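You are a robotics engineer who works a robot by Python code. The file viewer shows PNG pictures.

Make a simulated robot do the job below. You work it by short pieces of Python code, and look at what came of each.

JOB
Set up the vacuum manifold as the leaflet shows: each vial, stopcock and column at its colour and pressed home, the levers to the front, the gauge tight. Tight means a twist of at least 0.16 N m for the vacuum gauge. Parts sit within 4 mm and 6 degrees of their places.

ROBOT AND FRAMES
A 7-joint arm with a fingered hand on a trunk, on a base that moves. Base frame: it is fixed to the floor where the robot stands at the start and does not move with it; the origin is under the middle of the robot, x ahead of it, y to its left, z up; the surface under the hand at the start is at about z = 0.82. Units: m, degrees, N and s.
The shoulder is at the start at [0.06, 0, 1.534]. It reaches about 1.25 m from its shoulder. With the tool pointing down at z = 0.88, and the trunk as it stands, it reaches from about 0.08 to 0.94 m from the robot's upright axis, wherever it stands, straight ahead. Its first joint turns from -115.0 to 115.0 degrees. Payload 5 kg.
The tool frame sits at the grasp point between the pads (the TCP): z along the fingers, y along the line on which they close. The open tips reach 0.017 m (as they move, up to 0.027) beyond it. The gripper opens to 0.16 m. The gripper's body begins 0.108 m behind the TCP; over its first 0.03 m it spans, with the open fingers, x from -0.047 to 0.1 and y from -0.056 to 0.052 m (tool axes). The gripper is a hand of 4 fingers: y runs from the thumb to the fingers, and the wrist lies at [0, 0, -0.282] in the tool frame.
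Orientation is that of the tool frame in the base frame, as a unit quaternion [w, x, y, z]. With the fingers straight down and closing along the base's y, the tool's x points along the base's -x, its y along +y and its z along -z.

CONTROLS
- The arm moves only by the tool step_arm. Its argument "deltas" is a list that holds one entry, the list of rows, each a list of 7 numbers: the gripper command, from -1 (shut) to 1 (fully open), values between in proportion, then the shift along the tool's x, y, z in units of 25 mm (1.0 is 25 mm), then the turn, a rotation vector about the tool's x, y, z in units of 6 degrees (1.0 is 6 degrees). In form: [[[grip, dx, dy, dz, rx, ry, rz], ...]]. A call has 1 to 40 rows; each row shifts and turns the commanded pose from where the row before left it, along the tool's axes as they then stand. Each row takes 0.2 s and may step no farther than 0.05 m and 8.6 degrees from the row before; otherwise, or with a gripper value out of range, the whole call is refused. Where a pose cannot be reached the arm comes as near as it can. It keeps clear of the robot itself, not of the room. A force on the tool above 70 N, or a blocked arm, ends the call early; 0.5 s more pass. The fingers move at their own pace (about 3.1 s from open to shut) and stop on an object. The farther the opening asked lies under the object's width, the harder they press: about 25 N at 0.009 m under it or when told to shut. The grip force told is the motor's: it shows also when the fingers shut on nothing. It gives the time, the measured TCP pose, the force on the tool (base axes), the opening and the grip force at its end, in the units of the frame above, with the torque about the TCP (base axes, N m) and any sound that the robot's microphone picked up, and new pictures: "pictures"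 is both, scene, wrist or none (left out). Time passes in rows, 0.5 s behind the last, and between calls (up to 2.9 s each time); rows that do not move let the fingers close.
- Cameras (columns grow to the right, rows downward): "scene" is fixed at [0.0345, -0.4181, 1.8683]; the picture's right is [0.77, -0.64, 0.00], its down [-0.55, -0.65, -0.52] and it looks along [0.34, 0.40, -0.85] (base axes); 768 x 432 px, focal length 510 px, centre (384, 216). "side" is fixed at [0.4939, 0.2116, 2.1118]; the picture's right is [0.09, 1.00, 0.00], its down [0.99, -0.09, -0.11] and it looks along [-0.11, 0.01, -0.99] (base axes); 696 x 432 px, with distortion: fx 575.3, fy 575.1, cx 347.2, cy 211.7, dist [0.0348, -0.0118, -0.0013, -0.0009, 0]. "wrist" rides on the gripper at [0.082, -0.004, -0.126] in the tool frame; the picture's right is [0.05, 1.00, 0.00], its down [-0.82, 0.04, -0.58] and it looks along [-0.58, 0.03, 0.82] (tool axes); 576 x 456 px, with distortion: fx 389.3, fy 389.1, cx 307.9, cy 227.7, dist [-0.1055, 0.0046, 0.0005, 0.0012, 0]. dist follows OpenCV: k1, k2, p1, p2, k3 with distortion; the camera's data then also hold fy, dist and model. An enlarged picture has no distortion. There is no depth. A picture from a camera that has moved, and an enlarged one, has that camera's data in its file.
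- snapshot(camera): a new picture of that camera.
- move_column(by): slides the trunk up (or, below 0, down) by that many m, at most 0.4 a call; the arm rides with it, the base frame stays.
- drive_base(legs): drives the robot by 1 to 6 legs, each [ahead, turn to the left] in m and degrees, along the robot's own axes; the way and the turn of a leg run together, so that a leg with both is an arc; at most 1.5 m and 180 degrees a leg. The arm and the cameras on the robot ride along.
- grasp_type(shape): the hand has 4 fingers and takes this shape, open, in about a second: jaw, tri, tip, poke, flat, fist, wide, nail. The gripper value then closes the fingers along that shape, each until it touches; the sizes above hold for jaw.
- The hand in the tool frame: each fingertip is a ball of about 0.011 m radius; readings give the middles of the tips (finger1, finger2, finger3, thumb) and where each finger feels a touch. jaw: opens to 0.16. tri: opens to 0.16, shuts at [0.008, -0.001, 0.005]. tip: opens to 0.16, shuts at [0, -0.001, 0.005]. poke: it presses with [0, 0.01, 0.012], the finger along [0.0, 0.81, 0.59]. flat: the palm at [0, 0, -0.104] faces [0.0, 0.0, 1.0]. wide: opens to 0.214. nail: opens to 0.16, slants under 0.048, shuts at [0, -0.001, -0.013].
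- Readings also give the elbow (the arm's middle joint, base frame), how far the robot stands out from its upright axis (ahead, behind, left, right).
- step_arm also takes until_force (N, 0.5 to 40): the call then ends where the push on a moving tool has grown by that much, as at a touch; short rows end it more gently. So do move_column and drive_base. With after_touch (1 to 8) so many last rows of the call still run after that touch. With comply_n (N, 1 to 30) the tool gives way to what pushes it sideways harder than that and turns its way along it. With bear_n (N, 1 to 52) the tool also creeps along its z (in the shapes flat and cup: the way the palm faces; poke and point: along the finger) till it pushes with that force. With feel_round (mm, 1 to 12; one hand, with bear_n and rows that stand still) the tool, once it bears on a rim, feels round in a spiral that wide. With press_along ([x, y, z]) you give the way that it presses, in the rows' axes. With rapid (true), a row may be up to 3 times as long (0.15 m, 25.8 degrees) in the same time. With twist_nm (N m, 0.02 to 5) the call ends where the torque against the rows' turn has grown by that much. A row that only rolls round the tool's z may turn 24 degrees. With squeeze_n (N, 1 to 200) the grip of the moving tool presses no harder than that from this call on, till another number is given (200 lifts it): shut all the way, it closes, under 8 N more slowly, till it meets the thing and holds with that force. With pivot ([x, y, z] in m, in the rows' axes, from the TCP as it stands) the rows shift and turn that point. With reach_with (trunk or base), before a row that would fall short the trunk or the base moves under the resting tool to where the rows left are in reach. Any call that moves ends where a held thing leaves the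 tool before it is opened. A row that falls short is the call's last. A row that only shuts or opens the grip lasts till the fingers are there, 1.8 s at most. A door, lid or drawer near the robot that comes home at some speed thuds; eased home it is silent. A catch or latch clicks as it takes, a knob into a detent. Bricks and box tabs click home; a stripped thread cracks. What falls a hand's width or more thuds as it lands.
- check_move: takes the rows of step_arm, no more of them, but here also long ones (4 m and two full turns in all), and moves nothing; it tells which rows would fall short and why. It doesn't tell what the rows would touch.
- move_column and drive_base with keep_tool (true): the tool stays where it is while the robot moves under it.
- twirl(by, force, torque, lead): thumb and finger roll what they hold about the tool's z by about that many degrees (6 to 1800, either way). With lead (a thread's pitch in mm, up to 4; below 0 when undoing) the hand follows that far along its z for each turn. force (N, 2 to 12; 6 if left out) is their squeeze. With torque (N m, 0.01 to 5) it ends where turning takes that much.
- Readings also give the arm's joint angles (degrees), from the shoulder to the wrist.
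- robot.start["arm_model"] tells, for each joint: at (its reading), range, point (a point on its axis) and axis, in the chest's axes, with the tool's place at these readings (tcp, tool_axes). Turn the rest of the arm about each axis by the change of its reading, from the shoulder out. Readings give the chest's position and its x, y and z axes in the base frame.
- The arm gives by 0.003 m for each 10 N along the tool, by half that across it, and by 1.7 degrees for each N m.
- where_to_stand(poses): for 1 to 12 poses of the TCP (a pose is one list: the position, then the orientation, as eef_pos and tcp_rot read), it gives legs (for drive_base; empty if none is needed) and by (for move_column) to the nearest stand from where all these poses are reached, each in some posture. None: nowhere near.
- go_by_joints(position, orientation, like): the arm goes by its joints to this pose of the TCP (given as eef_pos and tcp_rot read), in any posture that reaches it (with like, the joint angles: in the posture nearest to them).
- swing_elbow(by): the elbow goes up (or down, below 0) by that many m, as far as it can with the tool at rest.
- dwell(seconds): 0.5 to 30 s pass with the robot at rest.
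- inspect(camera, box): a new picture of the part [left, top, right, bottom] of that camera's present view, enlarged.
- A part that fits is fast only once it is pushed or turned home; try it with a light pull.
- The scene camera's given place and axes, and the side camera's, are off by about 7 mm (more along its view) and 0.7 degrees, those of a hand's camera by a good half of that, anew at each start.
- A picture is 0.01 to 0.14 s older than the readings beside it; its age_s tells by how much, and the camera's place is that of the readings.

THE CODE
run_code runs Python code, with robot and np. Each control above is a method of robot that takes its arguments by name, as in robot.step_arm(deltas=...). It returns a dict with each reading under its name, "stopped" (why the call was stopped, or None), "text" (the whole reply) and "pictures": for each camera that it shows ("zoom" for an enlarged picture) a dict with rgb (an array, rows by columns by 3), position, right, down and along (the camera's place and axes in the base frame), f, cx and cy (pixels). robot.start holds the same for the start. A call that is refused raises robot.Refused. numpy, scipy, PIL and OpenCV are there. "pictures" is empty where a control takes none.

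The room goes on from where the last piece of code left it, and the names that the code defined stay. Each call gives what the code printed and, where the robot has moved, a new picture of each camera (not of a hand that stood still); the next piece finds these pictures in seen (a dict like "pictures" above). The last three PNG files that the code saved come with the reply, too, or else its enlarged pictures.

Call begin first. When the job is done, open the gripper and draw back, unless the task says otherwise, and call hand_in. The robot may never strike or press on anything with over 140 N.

Request:
begin()

```text
The code runs in /workdir/runs/start0.
time_s: 0.0
eef_pos: [0.471, -0.3692, 1.1358]
tcp_rot: [0.001, 0.0, 1.0, 0.0]
force: [-0.5, -0.4, -0.3]
wrist_torque: [0.0, 0.0, 0.0]
opening: 0.1599
finger_force: 0.0
shape: jaw
fingertips: [[0.0303, 0.0901, 0.0078], [0.0, 0.0901, 0.0069], [-0.0304, 0.0894, 0.0066], [-0.0001, -0.0918, 0.0037]]
joint angles: [48.6, 46.3, 7.9, 118.7, -20.6, 16.3, -113.3]
elbow: [0.3208, -0.2894, 1.8498]
trunk travel left (down, up): [-0.889, 0.101]
robot x, y, heading: [-0.0012, 0.0001, 0.1]
stands out: [0.535, 0.31, 0.35, 0.477]
chest position: [0.0, -0.0008, 1.533]
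chest axes: [[1.0, 0.0, -0.0001], [0.0, 1.0, 0.0001], [0.0001, -0.0001, 1.0]]
at 0 s; pictures: scene, wrist, side
```

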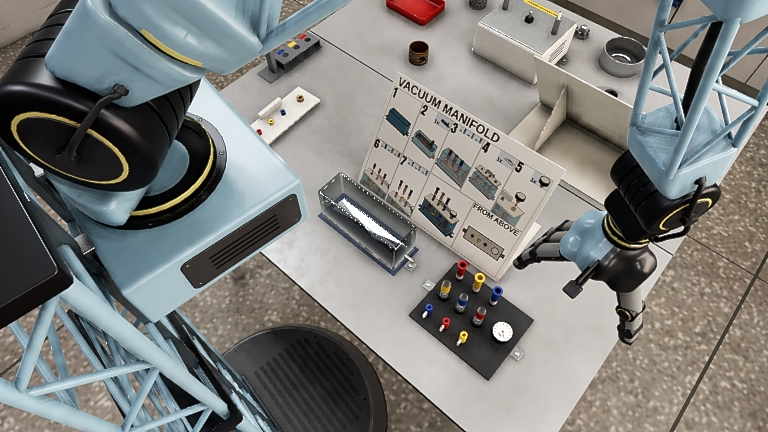

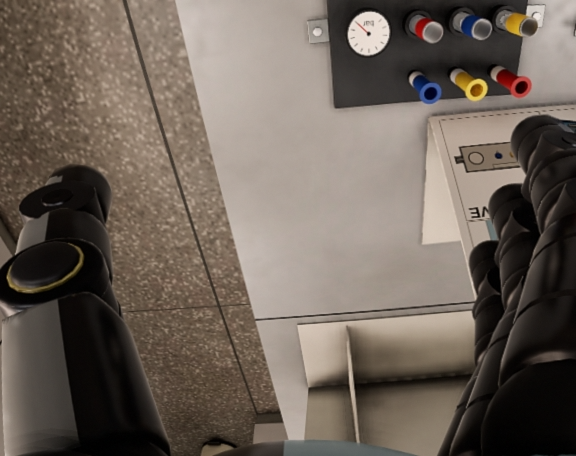

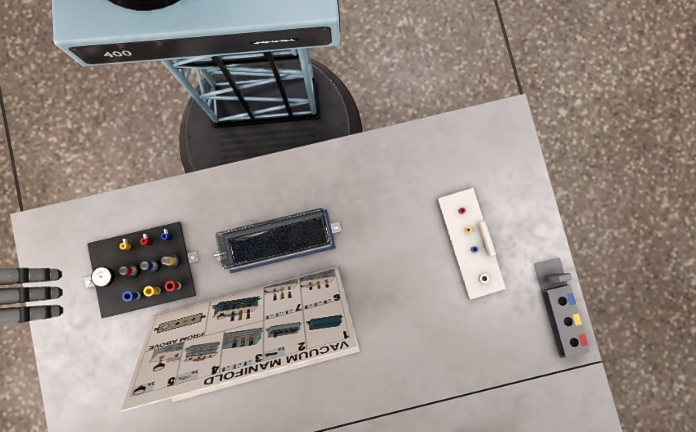

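```python
from PIL import Image
import cv2
def save(pic,name):
    Image.fromarray(np.asarray(pic['rgb']).astype(np.uint8)).save(name)
r=robot.inspect(camera='scene',box=[350,60,580,290]); save(r['pictures']['zoom'],'a.png'); print(r['text']); print({k:v for k,v in r['pictures']['zoom'].items() if k!='rgb'}, r['pictures']['zoom']['rgb'].shape)
r=robot.inspect(camera='scene',box=[400,250,540,390]); save(r['pictures']['zoom'],'b.png')
r=robot.inspect(camera='side',box=[430,170,610,380]); save(r['pictures']['zoom'],'c.png')
print(robot.start.keys()); print(robot.start['arm_model'])
```

```text
1.88 times; it has an f, cx and cy of its own
{'position': array([ 0.0345, -0.4181,  1.8683]), 'right': array([ 0.7653, -0.6437,  0.    ]), 'down': array([-0.5479, -0.6514, -0.5249]), 'along': array([ 0.3378,  0.4017, -0.8512]), 'f': 958.7, 'cx': 231.9, 'cy': 293.0, 'age_s': 0.079} (432, 768, 3)
dict_keys(['stopped', 'text', 'time_s', 'eef_pos', 'tcp_rot', 'force', 'wrist_torque', 'opening', 'finger_force', 'shape', 'fingertips', 'joint angles', 'elbow', 'trunk travel left (down, up)', 'robot x, y, heading', 'stands out', 'chest position', 'chest axes', 'pictures', 'arm_model'])
{'at': [48.56, 46.25, 7.86, 118.69, -20.6, 16.32, -113.26], 'range': [[-112.0, 112.0], [-18.0, 155.0], [-147.0, 147.0], [2.0, 147.0], [-164.0, 164.0], [-115.0, 115.0], [-172.0, 172.0]], 'point': [[0.0599, 0.0002, -0.0999], [0.0599, 0.0002, 0.0001], [0.1315, -0.0809, 0.1036], [0.3226, -0.2884, 0.3144], [0.3903, -0.3341, 0.1842], [0.4712, -0.3689, -0.1165], [0.4712, -0.3689, -0.1865]], 'axis': [[0.0001, -0.0001, -1.0], [0.7497, 0.6618, 0.0], [0.4781, -0.5415, 0.6915], [0.68, 0.7265, 0.0988], [0.2581, -0.1111, -0.9597], [0.3951, 0.9187, -0.0001], [0.0, -0.0002, -1.0]], 'slides': [False, False, False, False, False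, False, False], 'tcp': [0.4712, -0.369, -0.3982], 'tool_axes': [[-1.0, 0.0001, 0.0], [0.0001, 1.0, -0.0002], [0.0, -0.0002, -1.0]]}
at 0 s; pictures: a.png, b.png, c.png
```

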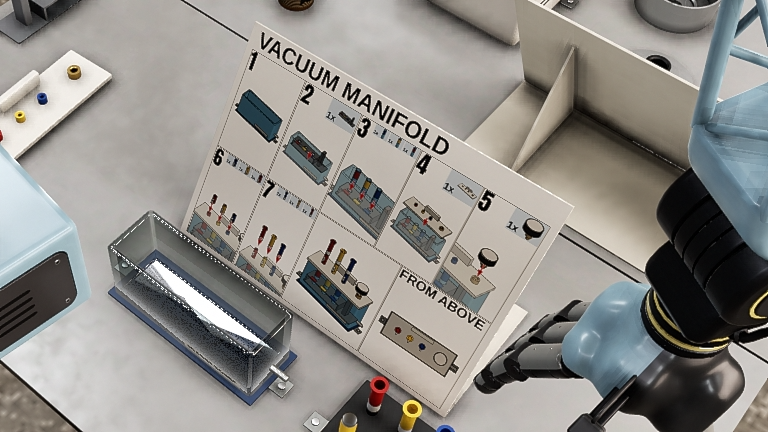

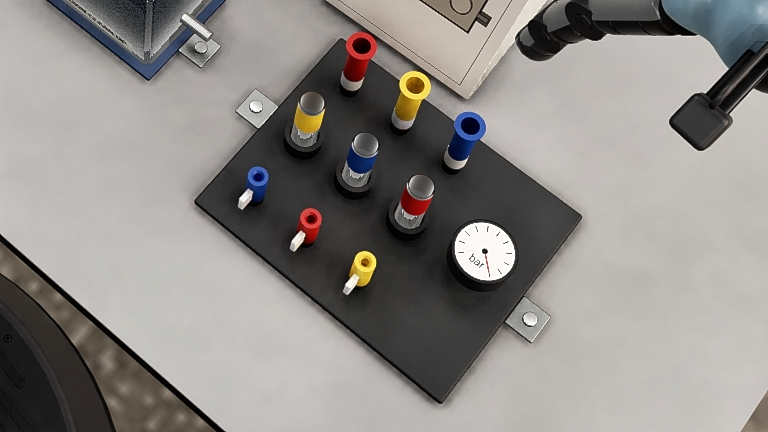

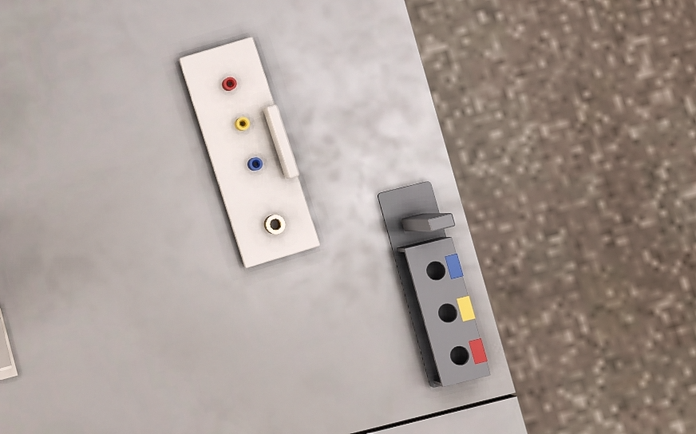

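```python
r=robot.inspect(camera='scene',box=[370,85,490,175]); save(r['pictures']['zoom'],'a.png'); print(r['text'])
r=robot.inspect(camera='scene',box=[440,135,570,225]); save(r['pictures']['zoom'],'b.png')
r=robot.inspect(camera='scene',box=[350,135,470,225]); save(r['pictures']['zoom'],'c.png')
```

```text
4.80 times; it has an f, cx and cy of its own
at 0 s; pictures: a.png, b.png, c.png
```

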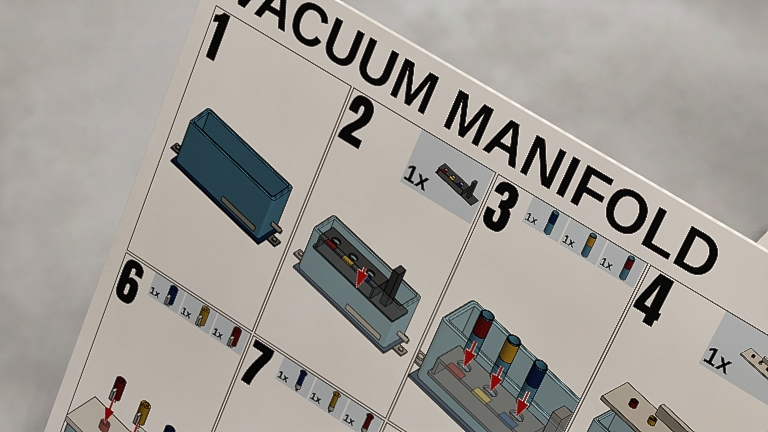

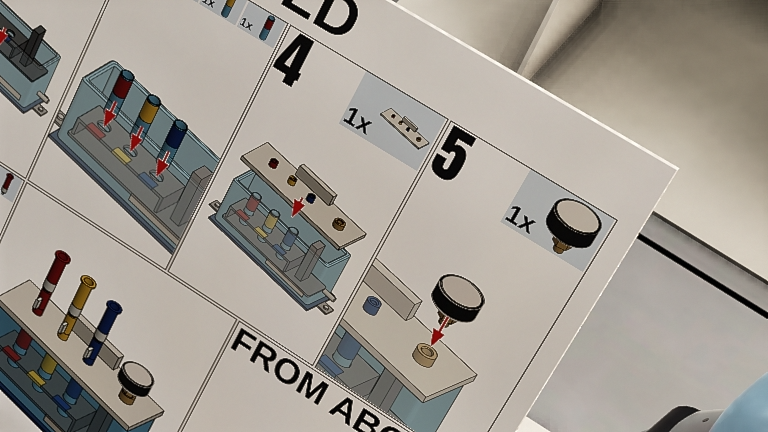

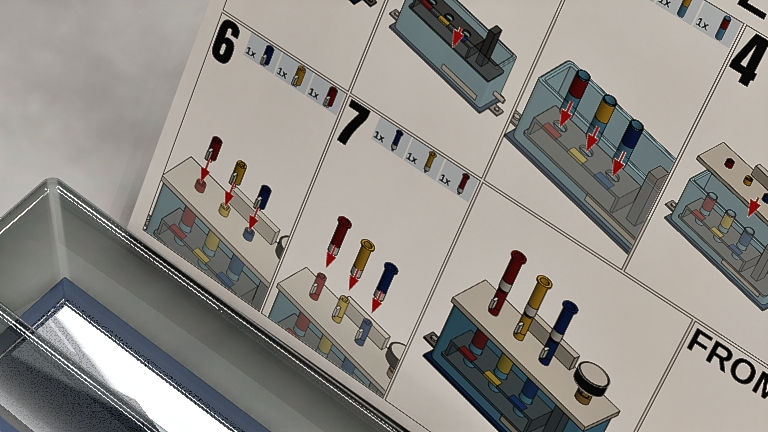

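```python
r=robot.inspect(camera='scene',box=[405,185,535,275]); save(r['pictures']['zoom'],'a.png'); print(r['text'])
r=robot.inspect(camera='scene',box=[300,165,430,285]); save(r['pictures']['zoom'],'b.png')
r=robot.inspect(camera='side',box=[205,190,350,285]); save(r['pictures']['zoom'],'c.png')
```

```text
4.80 times; it has an f, cx and cy of its own
at 0 s; pictures: a.png, b.png, c.png
```

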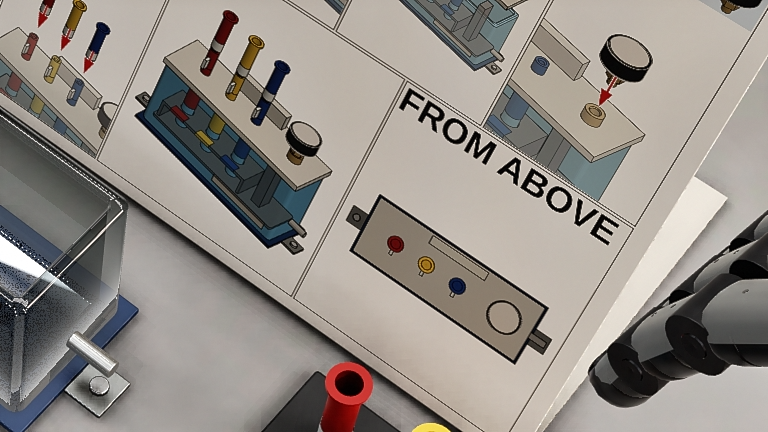

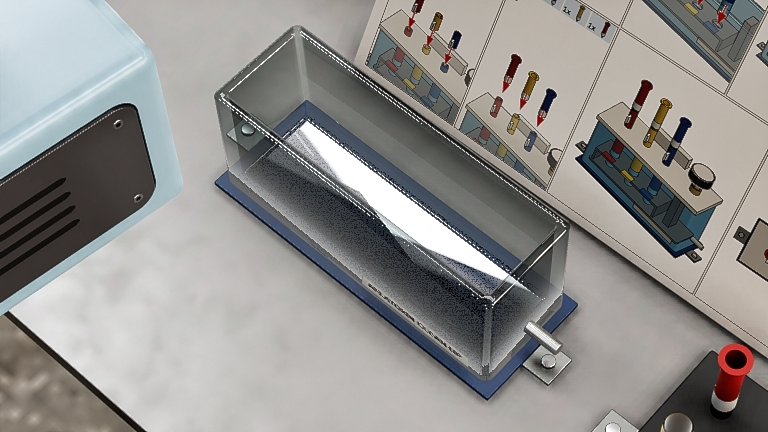

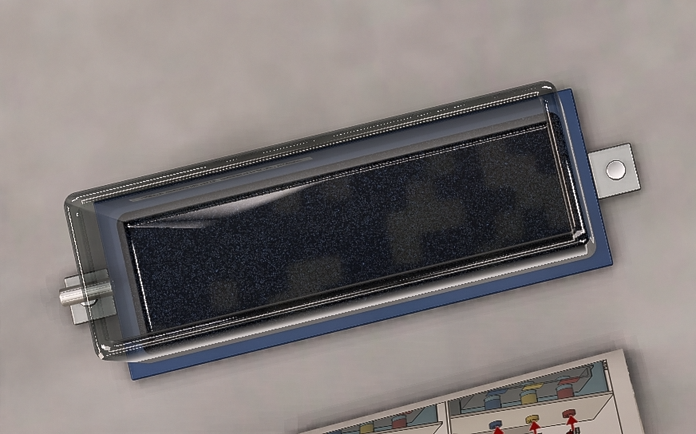

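```python
from scipy.spatial.transform import Rotation as Rot
np.set_printoptions(precision=4,suppress=True,linewidth=160)
def ray(pic,u,v):
    f=pic['f']; fy=pic.get('fy',f) or f
    if pic.get('dist') is not None:
        K=np.array([[f,0,pic['cx']],[0,fy,pic['cy']],[0,0,1.]])
        p=cv2.undistortPoints(np.array([[[u,v]]],float),K,np.array(pic['dist'],float))[0,0]
        x,y=p
    else:
        x=(u-pic['cx'])/f; y=(v-pic['cy'])/fy
    d=np.array(pic['along'])+x*np.array(pic['right'])+y*np.array(pic['down'])
    return np.array(pic['position'],float), d/np.linalg.norm(d)
def onz(pic,u,v,z):
    o,d=ray(pic,u,v); return o+d*(z-o[2])/d[2]
def tri(obs):
    A=np.zeros((3,3));b=np.zeros(3); rs=[]
    for pic,u,v in obs:
        o,d=ray(pic,u,v); M=np.eye(3)-np.outer(d,d); A+=M;b+=M@o; rs.append((o,M))
    p=np.linalg.solve(A,b)
    return p,[round(float(np.linalg.norm(M@(p-o))*1000),2) for o,M in rs]
def proj(pic,P):
    q=np.array(P,float)-np.array(pic['position']); c=np.array([q@np.array(pic['right']),q@np.array(pic['down']),q@np.array(pic['along'])])
    f=pic['f']; fy=pic.get('fy',f) or f
    x,y=c[0]/c[2],c[1]/c[2]
    if pic.get('dist') is not None:
        k1,k2,p1,p2,k3=pic['dist']; r2=x*x+y*y; s=1+k1*r2+k2*r2*r2+k3*r2**3
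        x,y=x*s+2*p1*x*y+p2*(r2+2*x*x), y*s+p1*(r2+2*y*y)+2*p2*x*y
    return np.array([pic['cx']+f*x,pic['cy']+fy*y])
def zoom(cam,box,name=None):
    r=robot.inspect(camera=cam,box=[int(round(b)) for b in box]); p=r['pictures']['zoom']
    if name: save(p,name)
    return p
for k,p in robot.start['pictures'].items(): print(k,{a:b for a,b in p.items() if a!='rgb'})
Z={}
Z['side_tray']=zoom('side',[70,215,215,325],'a.png')
Z['scene_tray']=zoom('scene',[400,255,540,385],'b.png')
Z['scene_lid']=zoom('scene',[225,20,345,150],'c.png')
```

```text
scene {'position': array([ 0.0345, -0.4181,  1.8683]), 'right': array([ 0.7653, -0.6437,  0.    ]), 'down': array([-0.5479, -0.6514, -0.5249]), 'along': array([ 0.3378,  0.4017, -0.8512]), 'f': 510.4, 'cx': 384.0, 'cy': 216.0, 'age_s': 0.079}
wrist {'position': array([ 0.3898, -0.3731,  1.262 ]), 'right': array([-0.0501,  0.9988, -0.0002]), 'down': array([0.8149, 0.041 , 0.5781]), 'along': array([ 0.5774,  0.0288, -0.8159]), 'f': 389.3, 'cx': 307.9, 'cy': 227.7, 'fy': 389.1, 'dist': array([-0.1055,  0.0046,  0.0005,  0.0012,  0.    ]), 'model': 'radial', 'age_s': 0.044}
side {'position': array([0.4939, 0.2116, 2.1118]), 'right': array([0.088 , 0.9961, 0.    ]), 'down': array([ 0.9903, -0.0875, -0.1079]), 'along': array([-0.1075,  0.0095, -0.9942]), 'f': 575.3, 'cx': 347.2, 'cy': 211.7, 'fy': 575.1, 'dist': array([ 0.0348, -0.0118, -0.0013, -0.0009,  0.    ]), 'model': 'radial', 'age_s': 0.064}
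at 0 s; pictures: a.png, b.png, c.png
```

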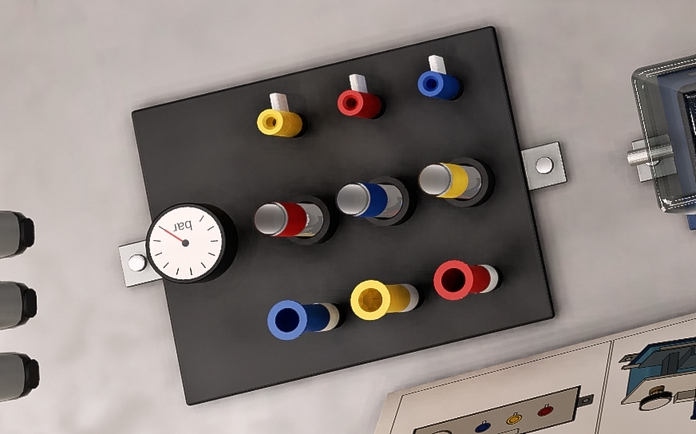

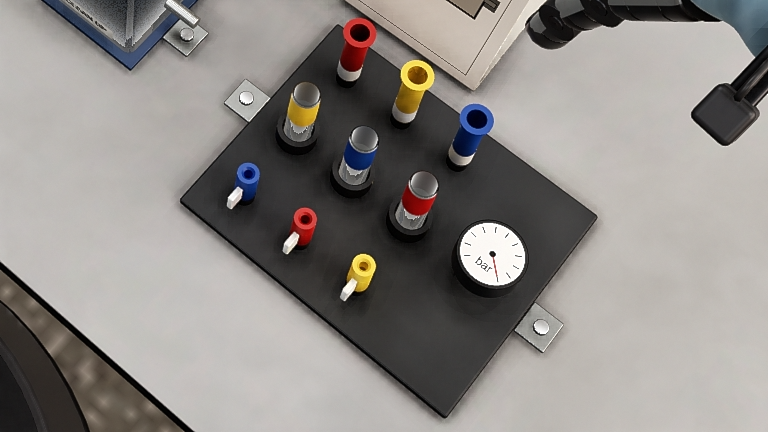

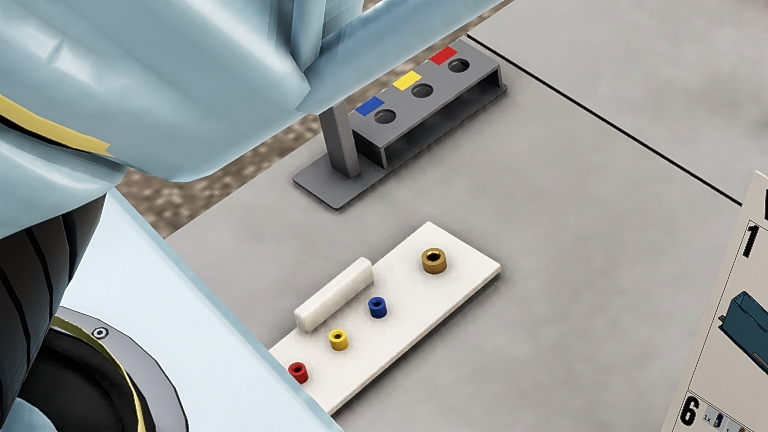

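```python
Z['side_lid']=zoom('side',[430,170,610,380])
Z['side_tank']=zoom('side',[205,190,350,285])
Z['scene_tank']=zoom('scene',[300,165,430,285])
A,B=Z['side_tray'],Z['scene_tray']
pts={'sc_y':((270,122),(363,265)),'sc_r':((351,103),(305,218)),'sc_b':((432,84),(248,172)),
'v_r':((270,218),(423,185)),'v_b':((352,199),(363,140)),'v_y':((434,180),(306,95)),
'c_b':((287,319),(476,119)),'c_y':((370,299),(417,75)),'c_r':((453,279),(359,32)),
'gauge':((185,243),(492,254)),'boltR':((136,263),(541,327)),'boltL':((545,165),(246,98)),
'cornFR':((132,113),(445,415)),'cornFL':((494,27),(181,200)),'cornBR':((188,404),(597,215))}
P0={}
for k,(a,b) in pts.items():
    p,e=tri([(A,*a),(B,*b)]); P0[k]=p; print(k,p,e)
A,B=Z['side_lid'],Z['scene_lid']
pts={'p_r':((229,84),(297,369)),'p_y':((242,124),(338,336)),'p_b':((255,163),(377,303)),'p_g':((275,224),(433,256)),
'lidc1':((319,245),(428,222)),'lidc2':((246,267),(501,265)),
'h_b':((436,270),(385,117)),'h_y':((448,313),(422,91)),'h_r':((460,355),(459,65)),'rackc1':((378,194),(338,209)),'rackc2':((430,182),(293,179))}
for k,(a,b) in pts.items():
    p,e=tri([(A,*a),(B,*b)]); P0[k]=p; print(k,p,e)
A,B=Z['side_tank'],Z['scene_tank']
pts={'t_FL':((552,83),(216,95)),'t_FR':((66,196),(490,305)),'t_BR':((100,360),(571,225)),'t_BL':((590,243),(297,26)),'tboltR':((89,299),(548,362)),'tboltL':((616,169),(248,129)),'baseBR':((133,379),(578,305)),'baseFL':((571,89),(215,182))}
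for k,(a,b) in pts.items():
    p,e=tri([(A,*a),(B,*b)]); P0[k]=p; print(k,p,e)
```

```text
sc_y [ 0.3848 -0.2653  0.8504] [6.42, 6.42]
sc_r [ 0.3782 -0.2203  0.8504] [6.3, 6.3]
sc_b [ 0.3716 -0.175   0.8507] [6.36, 6.36]
v_r [ 0.4391 -0.2572  0.8783] [6.11, 6.11]
v_b [ 0.4323 -0.2125  0.8781] [6.63, 6.63]
v_y [ 0.4259 -0.1677  0.8789] [6.69, 6.69]
c_b [ 0.4939 -0.2487  0.8832] [6.0, 6.0]
c_y [ 0.4871 -0.2039  0.8837] [6.06, 6.06]
c_r [ 0.4802 -0.1589  0.8843] [6.29, 6.29]
gauge [ 0.4479 -0.3123  0.857 ] [6.02, 6.02]
boltR [ 0.4552 -0.3597  0.811 ] [6.07, 6.07]
boltL [ 0.4196 -0.1256  0.811 ] [6.49, 6.49]
cornFR [ 0.3697 -0.3587  0.811 ] [6.19, 6.19]
cornFL [ 0.3381 -0.1509  0.8091] [6.18, 6.18]
cornBR [ 0.537  -0.3332  0.8126] [5.59, 5.59]
p_r [0.3686 0.4841 0.8304] [8.07, 8.07]
p_y [0.4133 0.4934 0.8297] [7.77, 7.77]
p_b [0.4568 0.502  0.8312] [7.23, 7.23]
p_g [0.5232 0.5164 0.8307] [7.52, 7.52]
lidc1 [0.5498 0.5645 0.8169] [7.85, 7.85]
lidc2 [0.5669 0.4828 0.8179] [7.02, 7.02]
h_b [0.5866 0.6802 0.8338] [7.21, 7.21]
h_y [0.6321 0.6875 0.8333] [7.64, 7.64]
h_r [0.6768 0.6937 0.8346] [7.07, 7.07]
rackc1 [0.502  0.6368 0.8081] [6.8, 6.8]
rackc2 [0.4937 0.6963 0.8052] [7.27, 7.27]
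t_FL [0.3471 0.1752 0.9125] [6.23, 6.23]
t_FR [ 0.3803 -0.0497  0.9155] [5.59, 5.59]
t_BR [ 0.4552 -0.0391  0.9124] [6.52, 6.52]
t_BL [0.421  0.1868 0.9093] [7.07, 7.07]
tboltR [ 0.4213 -0.0641  0.8092] [7.17, 7.17]
tboltL [0.3801 0.2004 0.8122] [7.05, 7.05]
baseBR [ 0.463  -0.0455  0.8091] [6.45, 6.45]
baseFL [0.338  0.1815 0.8101] [7.13, 7.13]
at 0 s; pictures: 014_zoom.png, 015_zoom.png, 016_zoom.png
```

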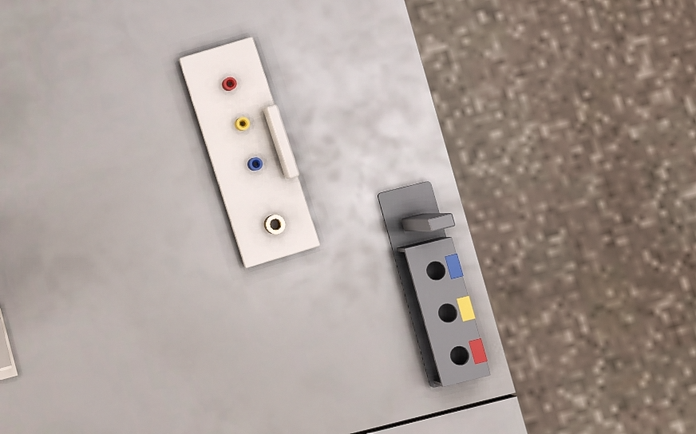

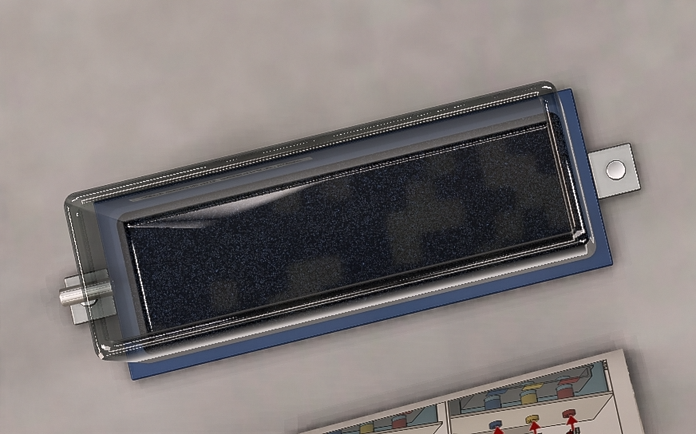

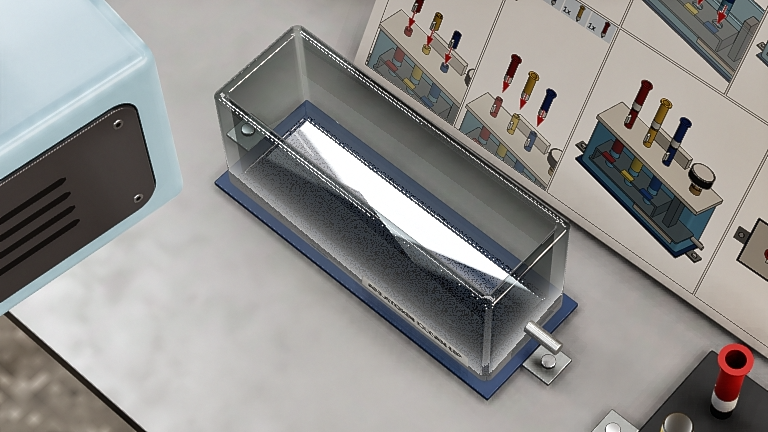

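```python
import time
S={'r':robot.start,'grip':1.0}
def q2R(q): return Rot.from_quat([q[1],q[2],q[3],q[0]]).as_matrix()
def R2q(R):
    q=Rot.from_matrix(R).as_quat(); return [float(q[3]),float(q[0]),float(q[1]),float(q[2])]
def upd(r):
    if 'eef_pos' in r: S['r']=r
    return r
def pose(): return np.array(S['r']['eef_pos'],float), q2R(S['r']['tcp_rot'])
RD=np.array([[-1,0,0],[0,1,0],[0,0,-1.]])
def Rz(a): return Rot.from_euler('z',a,degrees=True).as_matrix()
def Ry(a): return Rot.from_euler('y',a,degrees=True).as_matrix()
def Rx(a): return Rot.from_euler('x',a,degrees=True).as_matrix()
def down(yaw,pitch=0,roll=0): return Rz(yaw)@RD@Ry(pitch)@Rx(roll)
def mkrows(p0,R0,p1,R1,g,step=0.025,astep=6):
    rv=Rot.from_matrix(R0.T@R1).as_rotvec(); ang=np.degrees(np.linalg.norm(rv))
    n=max(1,int(np.ceil(np.linalg.norm(p1-p0)/step-1e-6)),int(np.ceil(ang/astep-1e-6)))
    rows=[];R=R0.copy()
    for i in range(n):
        d=R.T@((p1-p0)/n)/0.025; w=np.degrees(rv/n)/6
        rows.append([float(g),*map(float,d),*map(float,w)]); R=R@Rot.from_rotvec(rv/n).as_matrix()
    return rows
def show(r=None,tag=''):
    r=r or S['r']; R=q2R(r['tcp_rot'])
    e=Rot.from_matrix(R@RD.T).as_euler('ZYX',degrees=True)
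    print(tag,'t',r['time_s'],'p',r['eef_pos'],'ypr',np.round(e,2),'F',r['force'],'T',r['wrist_torque'],'op',r['opening'],'ff',r['finger_force'],'stop',r['stopped'])
def step(rows,**kw):
    r=upd(robot.step_arm(deltas=[rows],**kw)); S['grip']=rows[-1][0]; return r
def goto(p,R=None,g=None,step_=0.025,astep=6,quiet=False,**kw):
    p0,R0=pose(); p=np.array(p,float)
    if R is None: R=R0
    if g is None: g=S['grip']
    rows=mkrows(p0,R0,p,R,g,step_,astep)
    while rows:
        r=step(rows[:40],**kw); rows=rows[40:]
        if r['stopped']: break
    if not quiet: show(r)
    return r
def chk(p,R):
    p0,R0=pose(); rows=mkrows(p0,R0,np.array(p,float),R,S['grip'],0.05,8)
    return robot.check_move(deltas=[rows[:40]])['text']
def grip(g,n=1,**kw):
    r=step([[float(g),0,0,0,0,0,0]]*n,**kw); return r
r=upd(robot.grasp_type(shape='tip')); print(r['text'])
for g in [0.0,-0.5,-0.75]:
    r=grip(g,2); print(g,r['opening'],r['fingertips'])
print(r['text'])
zoom('scene',[470,130,768,360],'a.png');
```

```text
time_s: 0.9
eef_pos: [0.471, -0.3693, 1.1358]
tcp_rot: [0.001, 0.0, 1.0, 0.0]
force: [0.1, -0.5, 0.1]
wrist_torque: [0.01, -0.02, 0.0]
opening: 0.1599
finger_force: 0.1
shape: tip
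fingertips: [[0.03, 0.1225, -0.0128], [0.0, 0.0901, 0.0069], [-0.0302, 0.1219, -0.0129], [-0.0008, -0.0927, 0.0039]]
joint angles: [48.6, 46.3, 7.9, 118.7, -20.6, 16.3, -113.3]
elbow: [0.3208, -0.2894, 1.8498]
trunk travel left (down, up): [-0.889, 0.101]
robot x, y, heading: [-0.0012, 0.0001, 0.1]
stands out: [0.535, 0.31, 0.35, 0.478]
chest position: [0.0, -0.0008, 1.533]
chest axes: [[1.0, 0.0, -0.0001], [0.0, 1.0, 0.0001], [0.0001, -0.0001, 1.0]]
0.0 0.0796 [[0.03, 0.126, -0.0156], [0.0, 0.0504, 0.0059], [-0.0301, 0.1251, -0.0153], [0.0003, -0.0532, 0.0044]]
-0.5 0.0383 [[0.03, 0.126, -0.0156], [-0.0001, 0.0301, 0.006], [-0.0301, 0.1251, -0.0153], [0.0009, -0.0323, 0.0044]]
-0.75 0.0205 [[0.0302, 0.1228, -0.0131], [-0.0008, 0.0201, 0.0063], [-0.03, 0.1238, -0.0136], [-0.0001, -0.0217, 0.0046]]
time_s: 6.8
eef_pos: [0.471, -0.3693, 1.1358]
tcp_rot: [0.001, 0.0, 1.0, 0.0]
force: [-0.6, 0.4, -0.2]
mean force: [-0.16, -0.19, -0.18]
wrist_torque: [0.02, 0.01, 0.01]
opening: 0.0205
finger_force: 0.1
shape: tip
fingertips: [[0.0302, 0.1228, -0.0131], [-0.0008, 0.0201, 0.0063], [-0.03, 0.1238, -0.0136], [-0.0001, -0.0217, 0.0046]]
joint angles: [48.6, 46.3, 7.9, 118.7, -20.6, 16.3, -113.3]
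elbow: [0.3208, -0.2894, 1.8498]
joints allow a turn about the tool's z of: [360.0, -100.0]
trunk travel left (down, up): [-0.889, 0.101]
robot x, y, heading: [-0.0012, 0.0001, 0.1]
stands out: [0.535, 0.31, 0.35, 0.447]
chest position: [0.0, -0.0008, 1.533]
chest axes: [[1.0, 0.0, -0.0001], [0.0, 1.0, 0.0001], [0.0001, -0.0001, 1.0]]
at 7 s; pictures: scene, wrist, side, a.png
```

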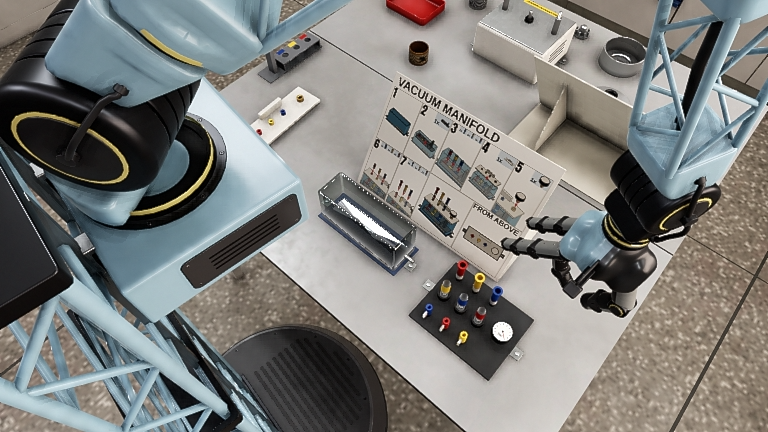

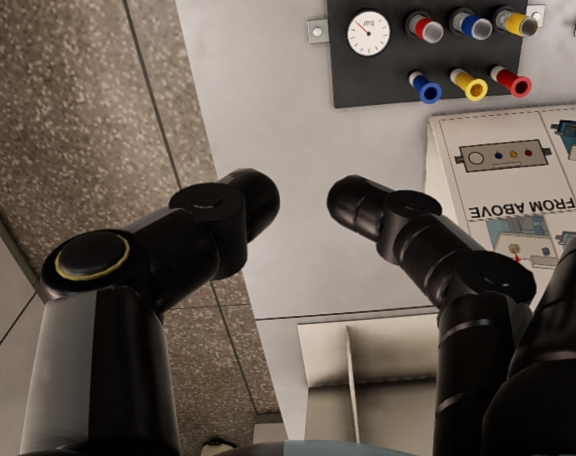

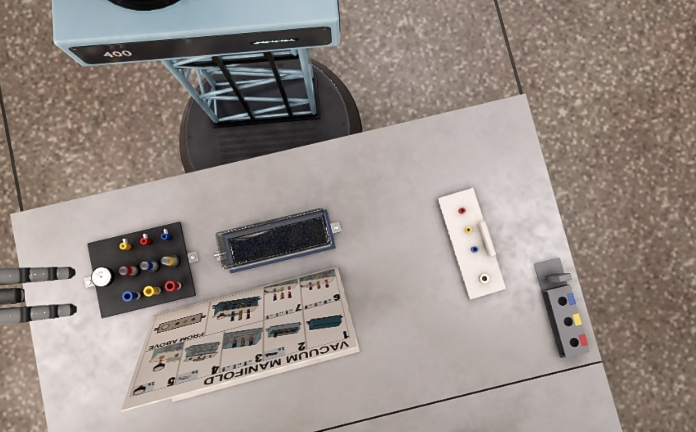

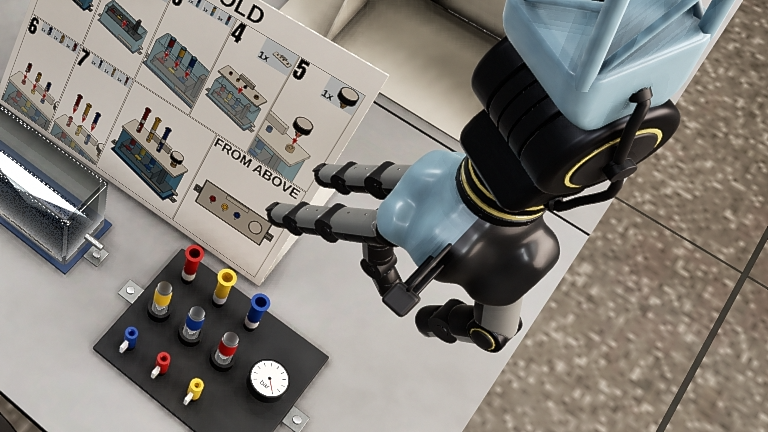

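```python
A,B=robot.start['pictures']['side'],robot.start['pictures']['scene']
for k,(a,b) in {'TL':((359,351),(396,73)),'TR':((121,409),(565,169)),'BR':((157,305),(497,281))}.items():
    print(k,tri([(A,*a),(B,*b)]))
print(onz(A,339,267,0.81))
for nm,uv in {'tabFR':(11,214),'tabFL':(527,95),'tabBL':(603,361)}.items(): print(nm,onz(A,*uv,0.806))
for p,R in [([0.42,-0.22,1.0],down(8.6)),([0.40,0.07,1.0],down(8.6)),([0.45,0.5,0.95],down(8.6)),([0.55,0.68,0.9],down(8.6)),([0.55,0.68,0.9],down(98.6)),([0.55,0.68,0.9],down(-81.4))]:
    print(p,chk(p,R))
```

```text
TL (array([0.6236, 0.2262, 1.0651]), [9.42, 9.42])
TR (array([ 0.6852, -0.1923,  1.0825]), [5.12, 5.12])
BR (array([ 0.5277, -0.2148,  0.8246]), [4.96, 4.96])
[0.4764 0.1946 0.81  ]
tabFR [ 0.2918 -0.5317  0.806 ]
tabFL [0.1179 0.6644 0.806 ]
tabBL [0.7329 0.7572 0.806 ]
[0.42, -0.22, 1.0] every row is in reach
fingertips at the last pose, as now bent (base frame): [[0.372, -0.103, 1.013], [0.417, -0.2, 0.994], [0.431, -0.094, 1.013], [0.423, -0.241, 0.996]]
[0.4, 0.07, 1.0] every row is in reach
fingertips at the last pose, as now bent (base frame): [[0.352, 0.187, 1.013], [0.397, 0.09, 0.993], [0.411, 0.196, 1.012], [0.403, 0.048, 0.995]]
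[0.45, 0.5, 0.95] every row is in reach
fingertips at the last pose, as now bent (base frame): [[0.402, 0.617, 0.963], [0.447, 0.52, 0.944], [0.461, 0.626, 0.963], [0.453, 0.478, 0.946]]
[0.55, 0.68, 0.9] every row is in reach
fingertips at the last pose, as now bent (base frame): [[0.502, 0.797, 0.913], [0.547, 0.7, 0.894], [0.561, 0.806, 0.913], [0.553, 0.658, 0.896]]
[0.55, 0.68, 0.9] every row is in reach
fingertips at the last pose, as now bent (base frame): [[0.433, 0.632, 0.913], [0.531, 0.677, 0.894], [0.424, 0.692, 0.913], [0.572, 0.684, 0.896]]
[0.55, 0.68, 0.9] every row is in reach
fingertips at the last pose, as now bent (base frame): [[0.667, 0.728, 0.913], [0.57, 0.683, 0.894], [0.676, 0.669, 0.913], [0.528, 0.677, 0.896]]
at 7 s; pictures: scene, wrist, side
```

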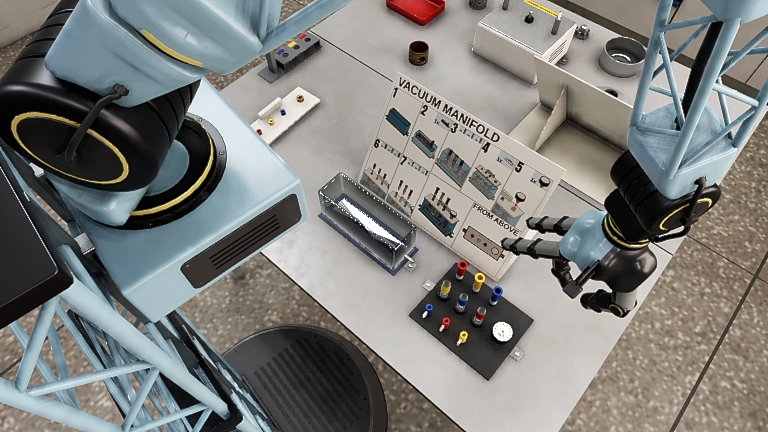

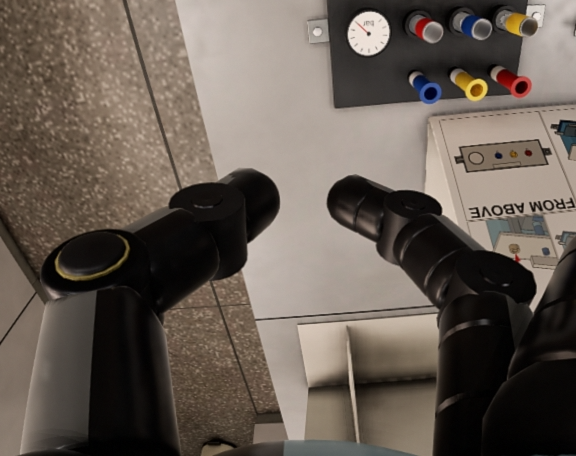

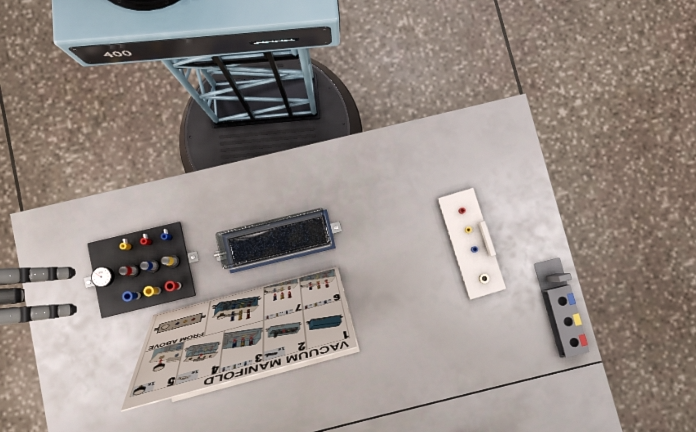

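```python
V=[]
def view(name=None):
    r=robot.snapshot(camera='wrist'); pic=r['pictures']['wrist']; p,R=pose()
    pic=dict(pic); pic['tp']=p; pic['tR']=R; V.append(pic)
    if name: save(pic,name)
    return len(V)-1
goto([0.36,-0.27,1.08],down(8.6),g=1.0)
goto([0.35,-0.25,0.97],down(8.6)); grip(1.0,3); print(view('a.png'))
goto([0.40,-0.25,0.98],down(8.6,-25)); grip(1.0,2);print(view('b.png'))
goto([0.40,-0.30,0.98],down(60)); grip(1.0,2);print(view('c.png'))
print(S['r']['text'])
```

```text
t 8.8 p [0.3612, -0.2707, 1.0786] ypr [8.72 0.11 0.01] F [-0.1, -0.2, -0.1] T [0.0, 0.0, -0.01] op 0.1245 ff 0.0 stop None
 t 10.6 p [0.3483, -0.2512, 0.9707] ypr [8.6  0.22 0.13] F [0.6, -0.2, 0.5] T [0.01, -0.02, 0.03] op 0.1593 ff 0.2 stop None
0
 t 12.7 p [0.3994, -0.251, 0.9815] ypr [  8.73 -24.88  -0.16] F [0.4, 0.4, -0.5] T [0.02, -0.04, 0.01] op 0.1593 ff 0.0 stop None
1
 t 15.7 p [0.4002, -0.2999, 0.9784] ypr [59.85 -0.35 -0.07] F [1.0, -0.6, -0.3] T [0.03, 0.0, 0.02] op 0.1593 ff 0.1 stop None
2
time_s: 16.1
eef_pos: [0.4006, -0.2996, 0.9783]
tcp_rot: [0.004, -0.498, 0.867, 0.0]
force: [0.1, -0.9, 0.2]
mean force: [0.04, 0.25, -0.23]
wrist_torque: [0.04, -0.01, -0.01]
opening: 0.1593
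finger_force: 0.0
shape: tip
fingertips: [[0.0297, 0.1252, -0.015], [-0.0001, 0.0915, 0.0065], [-0.03, 0.1237, -0.015], [0.0, -0.0926, 0.0041]]
joint angles: [31.1, 63.6, -10.5, 123.8, -54.3, -12.1, -131.8]
elbow: [0.454, -0.2467, 1.7167]
joints allow a turn about the tool's z of: [360.0, -90.0]
trunk travel left (down, up): [-0.889, 0.101]
robot x, y, heading: [-0.0012, 0.0001, 0.1]
stands out: [0.543, 0.31, 0.35, 0.4]
chest position: [0.0006, -0.001, 1.5331]
chest axes: [[1.0, 0.0001, 0.0], [-0.0001, 1.0, 0.0003], [0.0, -0.0003, 1.0]]
at 16 s; pictures: scene, wrist, side, a.png, b.png, c.png
```

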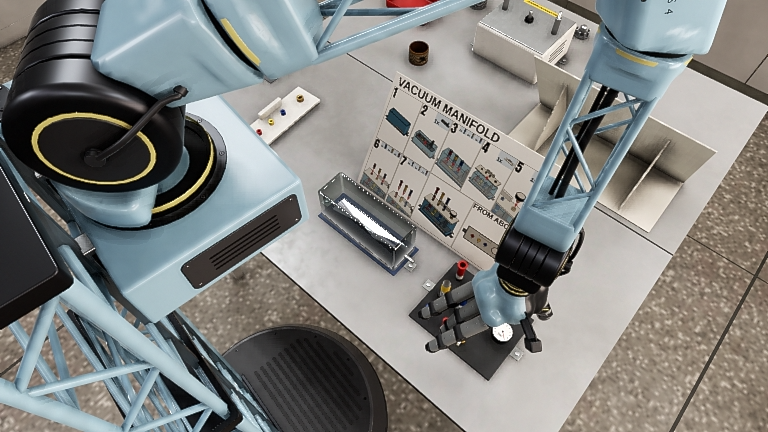

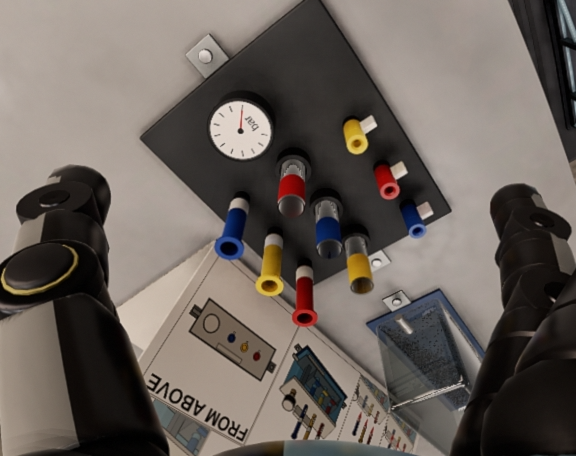

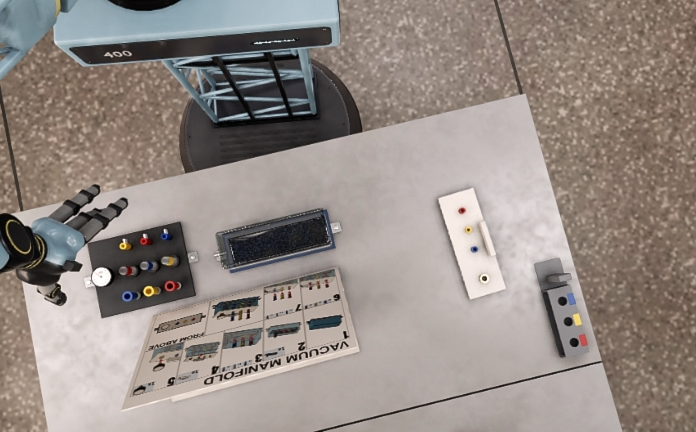

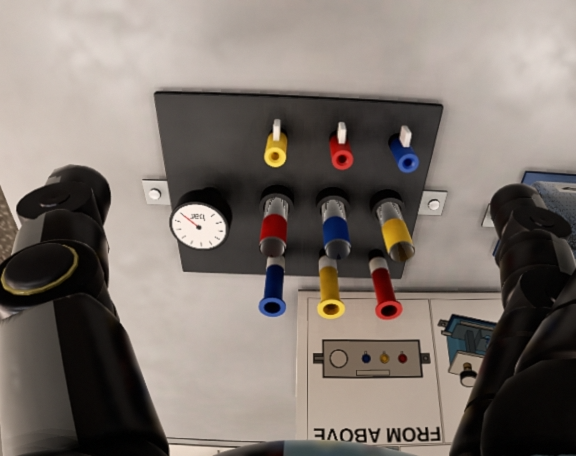

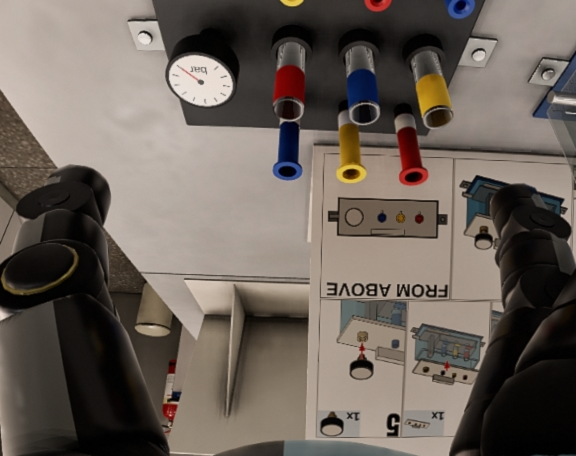

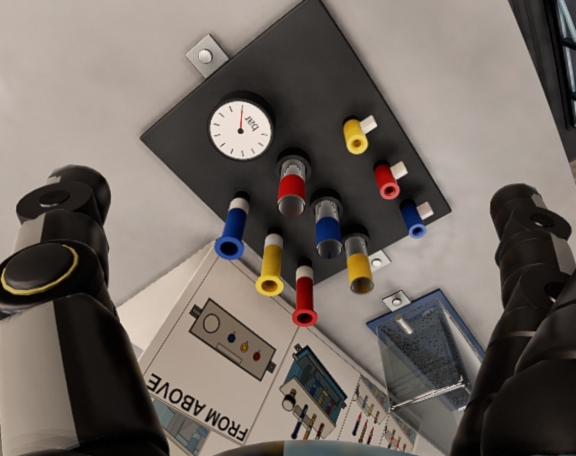

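```python
def tiles(boxes=((0,0,288,228),(288,0,576,228),(144,200,432,428))):
    out=[]
    for b in boxes:
        z=dict(zoom('wrist',b)); out.append(z)
    return out
C=[]
def cal(p,R):
    goto(p,R,g=1.0); grip(1.0,2)
    i=view(); V[i]['tiles']=tiles(); C.append(i)
for p,R in [([0.40,-0.27,0.99],down(45)),([0.40,-0.22,0.99],down(8.6,-20)),([0.36,-0.20,0.98],down(8.6,0)),([0.40,-0.2,1.0],down(8.6,15)),([0.38,-0.17,0.99],down(-25,0)),([0.38,-0.12,1.02],down(-55,0)),([0.38,-0.12,1.03],down(0,-10,-15)),([0.38,-0.15,1.05],down(15,-10,15)),([0.42,-0.05,1.05],down(8.6,-10)),([0.40,0.05,1.02],down(8.6,0)),([0.36,0.07,1.02],down(8.6,15)),([0.38,0.0,1.03],down(45,0)),([0.38,0.14,1.03],down(-35,0))]:
    cal(p,R)
print({k:v for k,v in V[-1]['tiles'][0].items() if k!='rgb'})
save(V[C[9]],'a.png');save(V[C[10]],'b.png');save(V[C[11]],'c.png')
```

```text
t 17.2 p [0.3994, -0.2696, 0.9896] ypr [45.03 -0.03  0.36] F [-0.2, -0.5, -0.2] T [0.04, -0.03, -0.04] op 0.1593 ff 0.1 stop None
 t 19.5 p [0.3995, -0.2205, 0.9914] ypr [  8.61 -20.05  -0.59] F [-0.2, -0.3, 0.2] T [0.0, -0.05, 0.0] op 0.1593 ff 0.1 stop None
 t 21.3 p [0.3594, -0.2, 0.9798] ypr [ 8.83 -0.12  0.11] F [0.7, 0.2, 0.2] T [0.01, 0.06, 0.02] op 0.1593 ff 0.1 stop None
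 t 22.8 p [0.3996, -0.1996, 1.0001] ypr [ 8.56 15.09 -0.02] F [-0.3, 0.3, 0.4] T [-0.03, 0.0, 0.01] op 0.1593 ff 0.1 stop None
 t 25.1 p [0.3808, -0.1697, 0.9905] ypr [-25.18   0.29  -0.3 ] F [-0.1, 0.0, -1.0] T [-0.04, 0.0, -0.02] op 0.1593 ff 0.0 stop None
 t 27.1 p [0.3794, -0.1194, 1.0192] ypr [-54.77   0.     0.26] F [0.0, 0.2, 0.4] T [0.0, 0.01, 0.01] op 0.1593 ff 0.2 stop None
 t 30.3 p [0.3802, -0.1192, 1.0301] ypr [-0.01 -9.83 14.88] F [-0.6, 0.0, 0.4] T [0.0, 0.02, 0.0] op 0.1593 ff 0.1 stop None
 t 32.0 p [0.3799, -0.1398, 1.0453] ypr [ 10.51 -10.75  -6.2 ] F [0.4, 0.2, 0.3] T [0.0, -0.01, 0.02] op 0.1593 ff 0.1 stop None
 t 33.8 p [0.421, -0.0513, 1.0508] ypr [  8.64 -10.01  -0.07] F [-0.6, 0.2, -1.0] T [-0.02, 0.02, -0.04] op 0.1593 ff 0.0 stop None
 t 36.3 p [0.4002, 0.0516, 1.0171] ypr [ 8.49 -0.1  -0.24] F [0.5, -0.3, -0.9] T [0.02, 0.01, 0.02] op 0.1593 ff 0.1 stop None
 t 38.6 p [0.3601, 0.0676, 1.0219] ypr [ 8.56 15.21 -0.01] F [0.6, -0.7, 0.2] T [0.03, 0.02, -0.01] op 0.1593 ff 0.1 stop None
 t 40.9 p [0.3799, -0.0, 1.0318] ypr [45.03 -0.13  0.32] F [-0.2, -0.6, 0.8] T [0.03, 0.0, 0.04] op 0.1593 ff 0.1 stop None
 t 44.6 p [0.3805, 0.1419, 1.0285] ypr [-35.38  -0.32  -0.26] F [0.8, 0.6, 1.0] T [-0.02, -0.02, -0.01] op 0.1593 ff 0.0 stop None
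{'position': array([0.3111, 0.1853, 1.1546]), 'right': array([ 0.5326,  0.8463, -0.0027]), 'down': array([ 0.6897, -0.4321,  0.5811]), 'along': array([ 0.4907, -0.3114, -0.8139]), 'f': 669.3, 'cx': 610.2, 'cy': 452.5, 'age_s': 0.031}
at 45 s; pictures: scene, wrist, side, a.png, b.png, c.png
```

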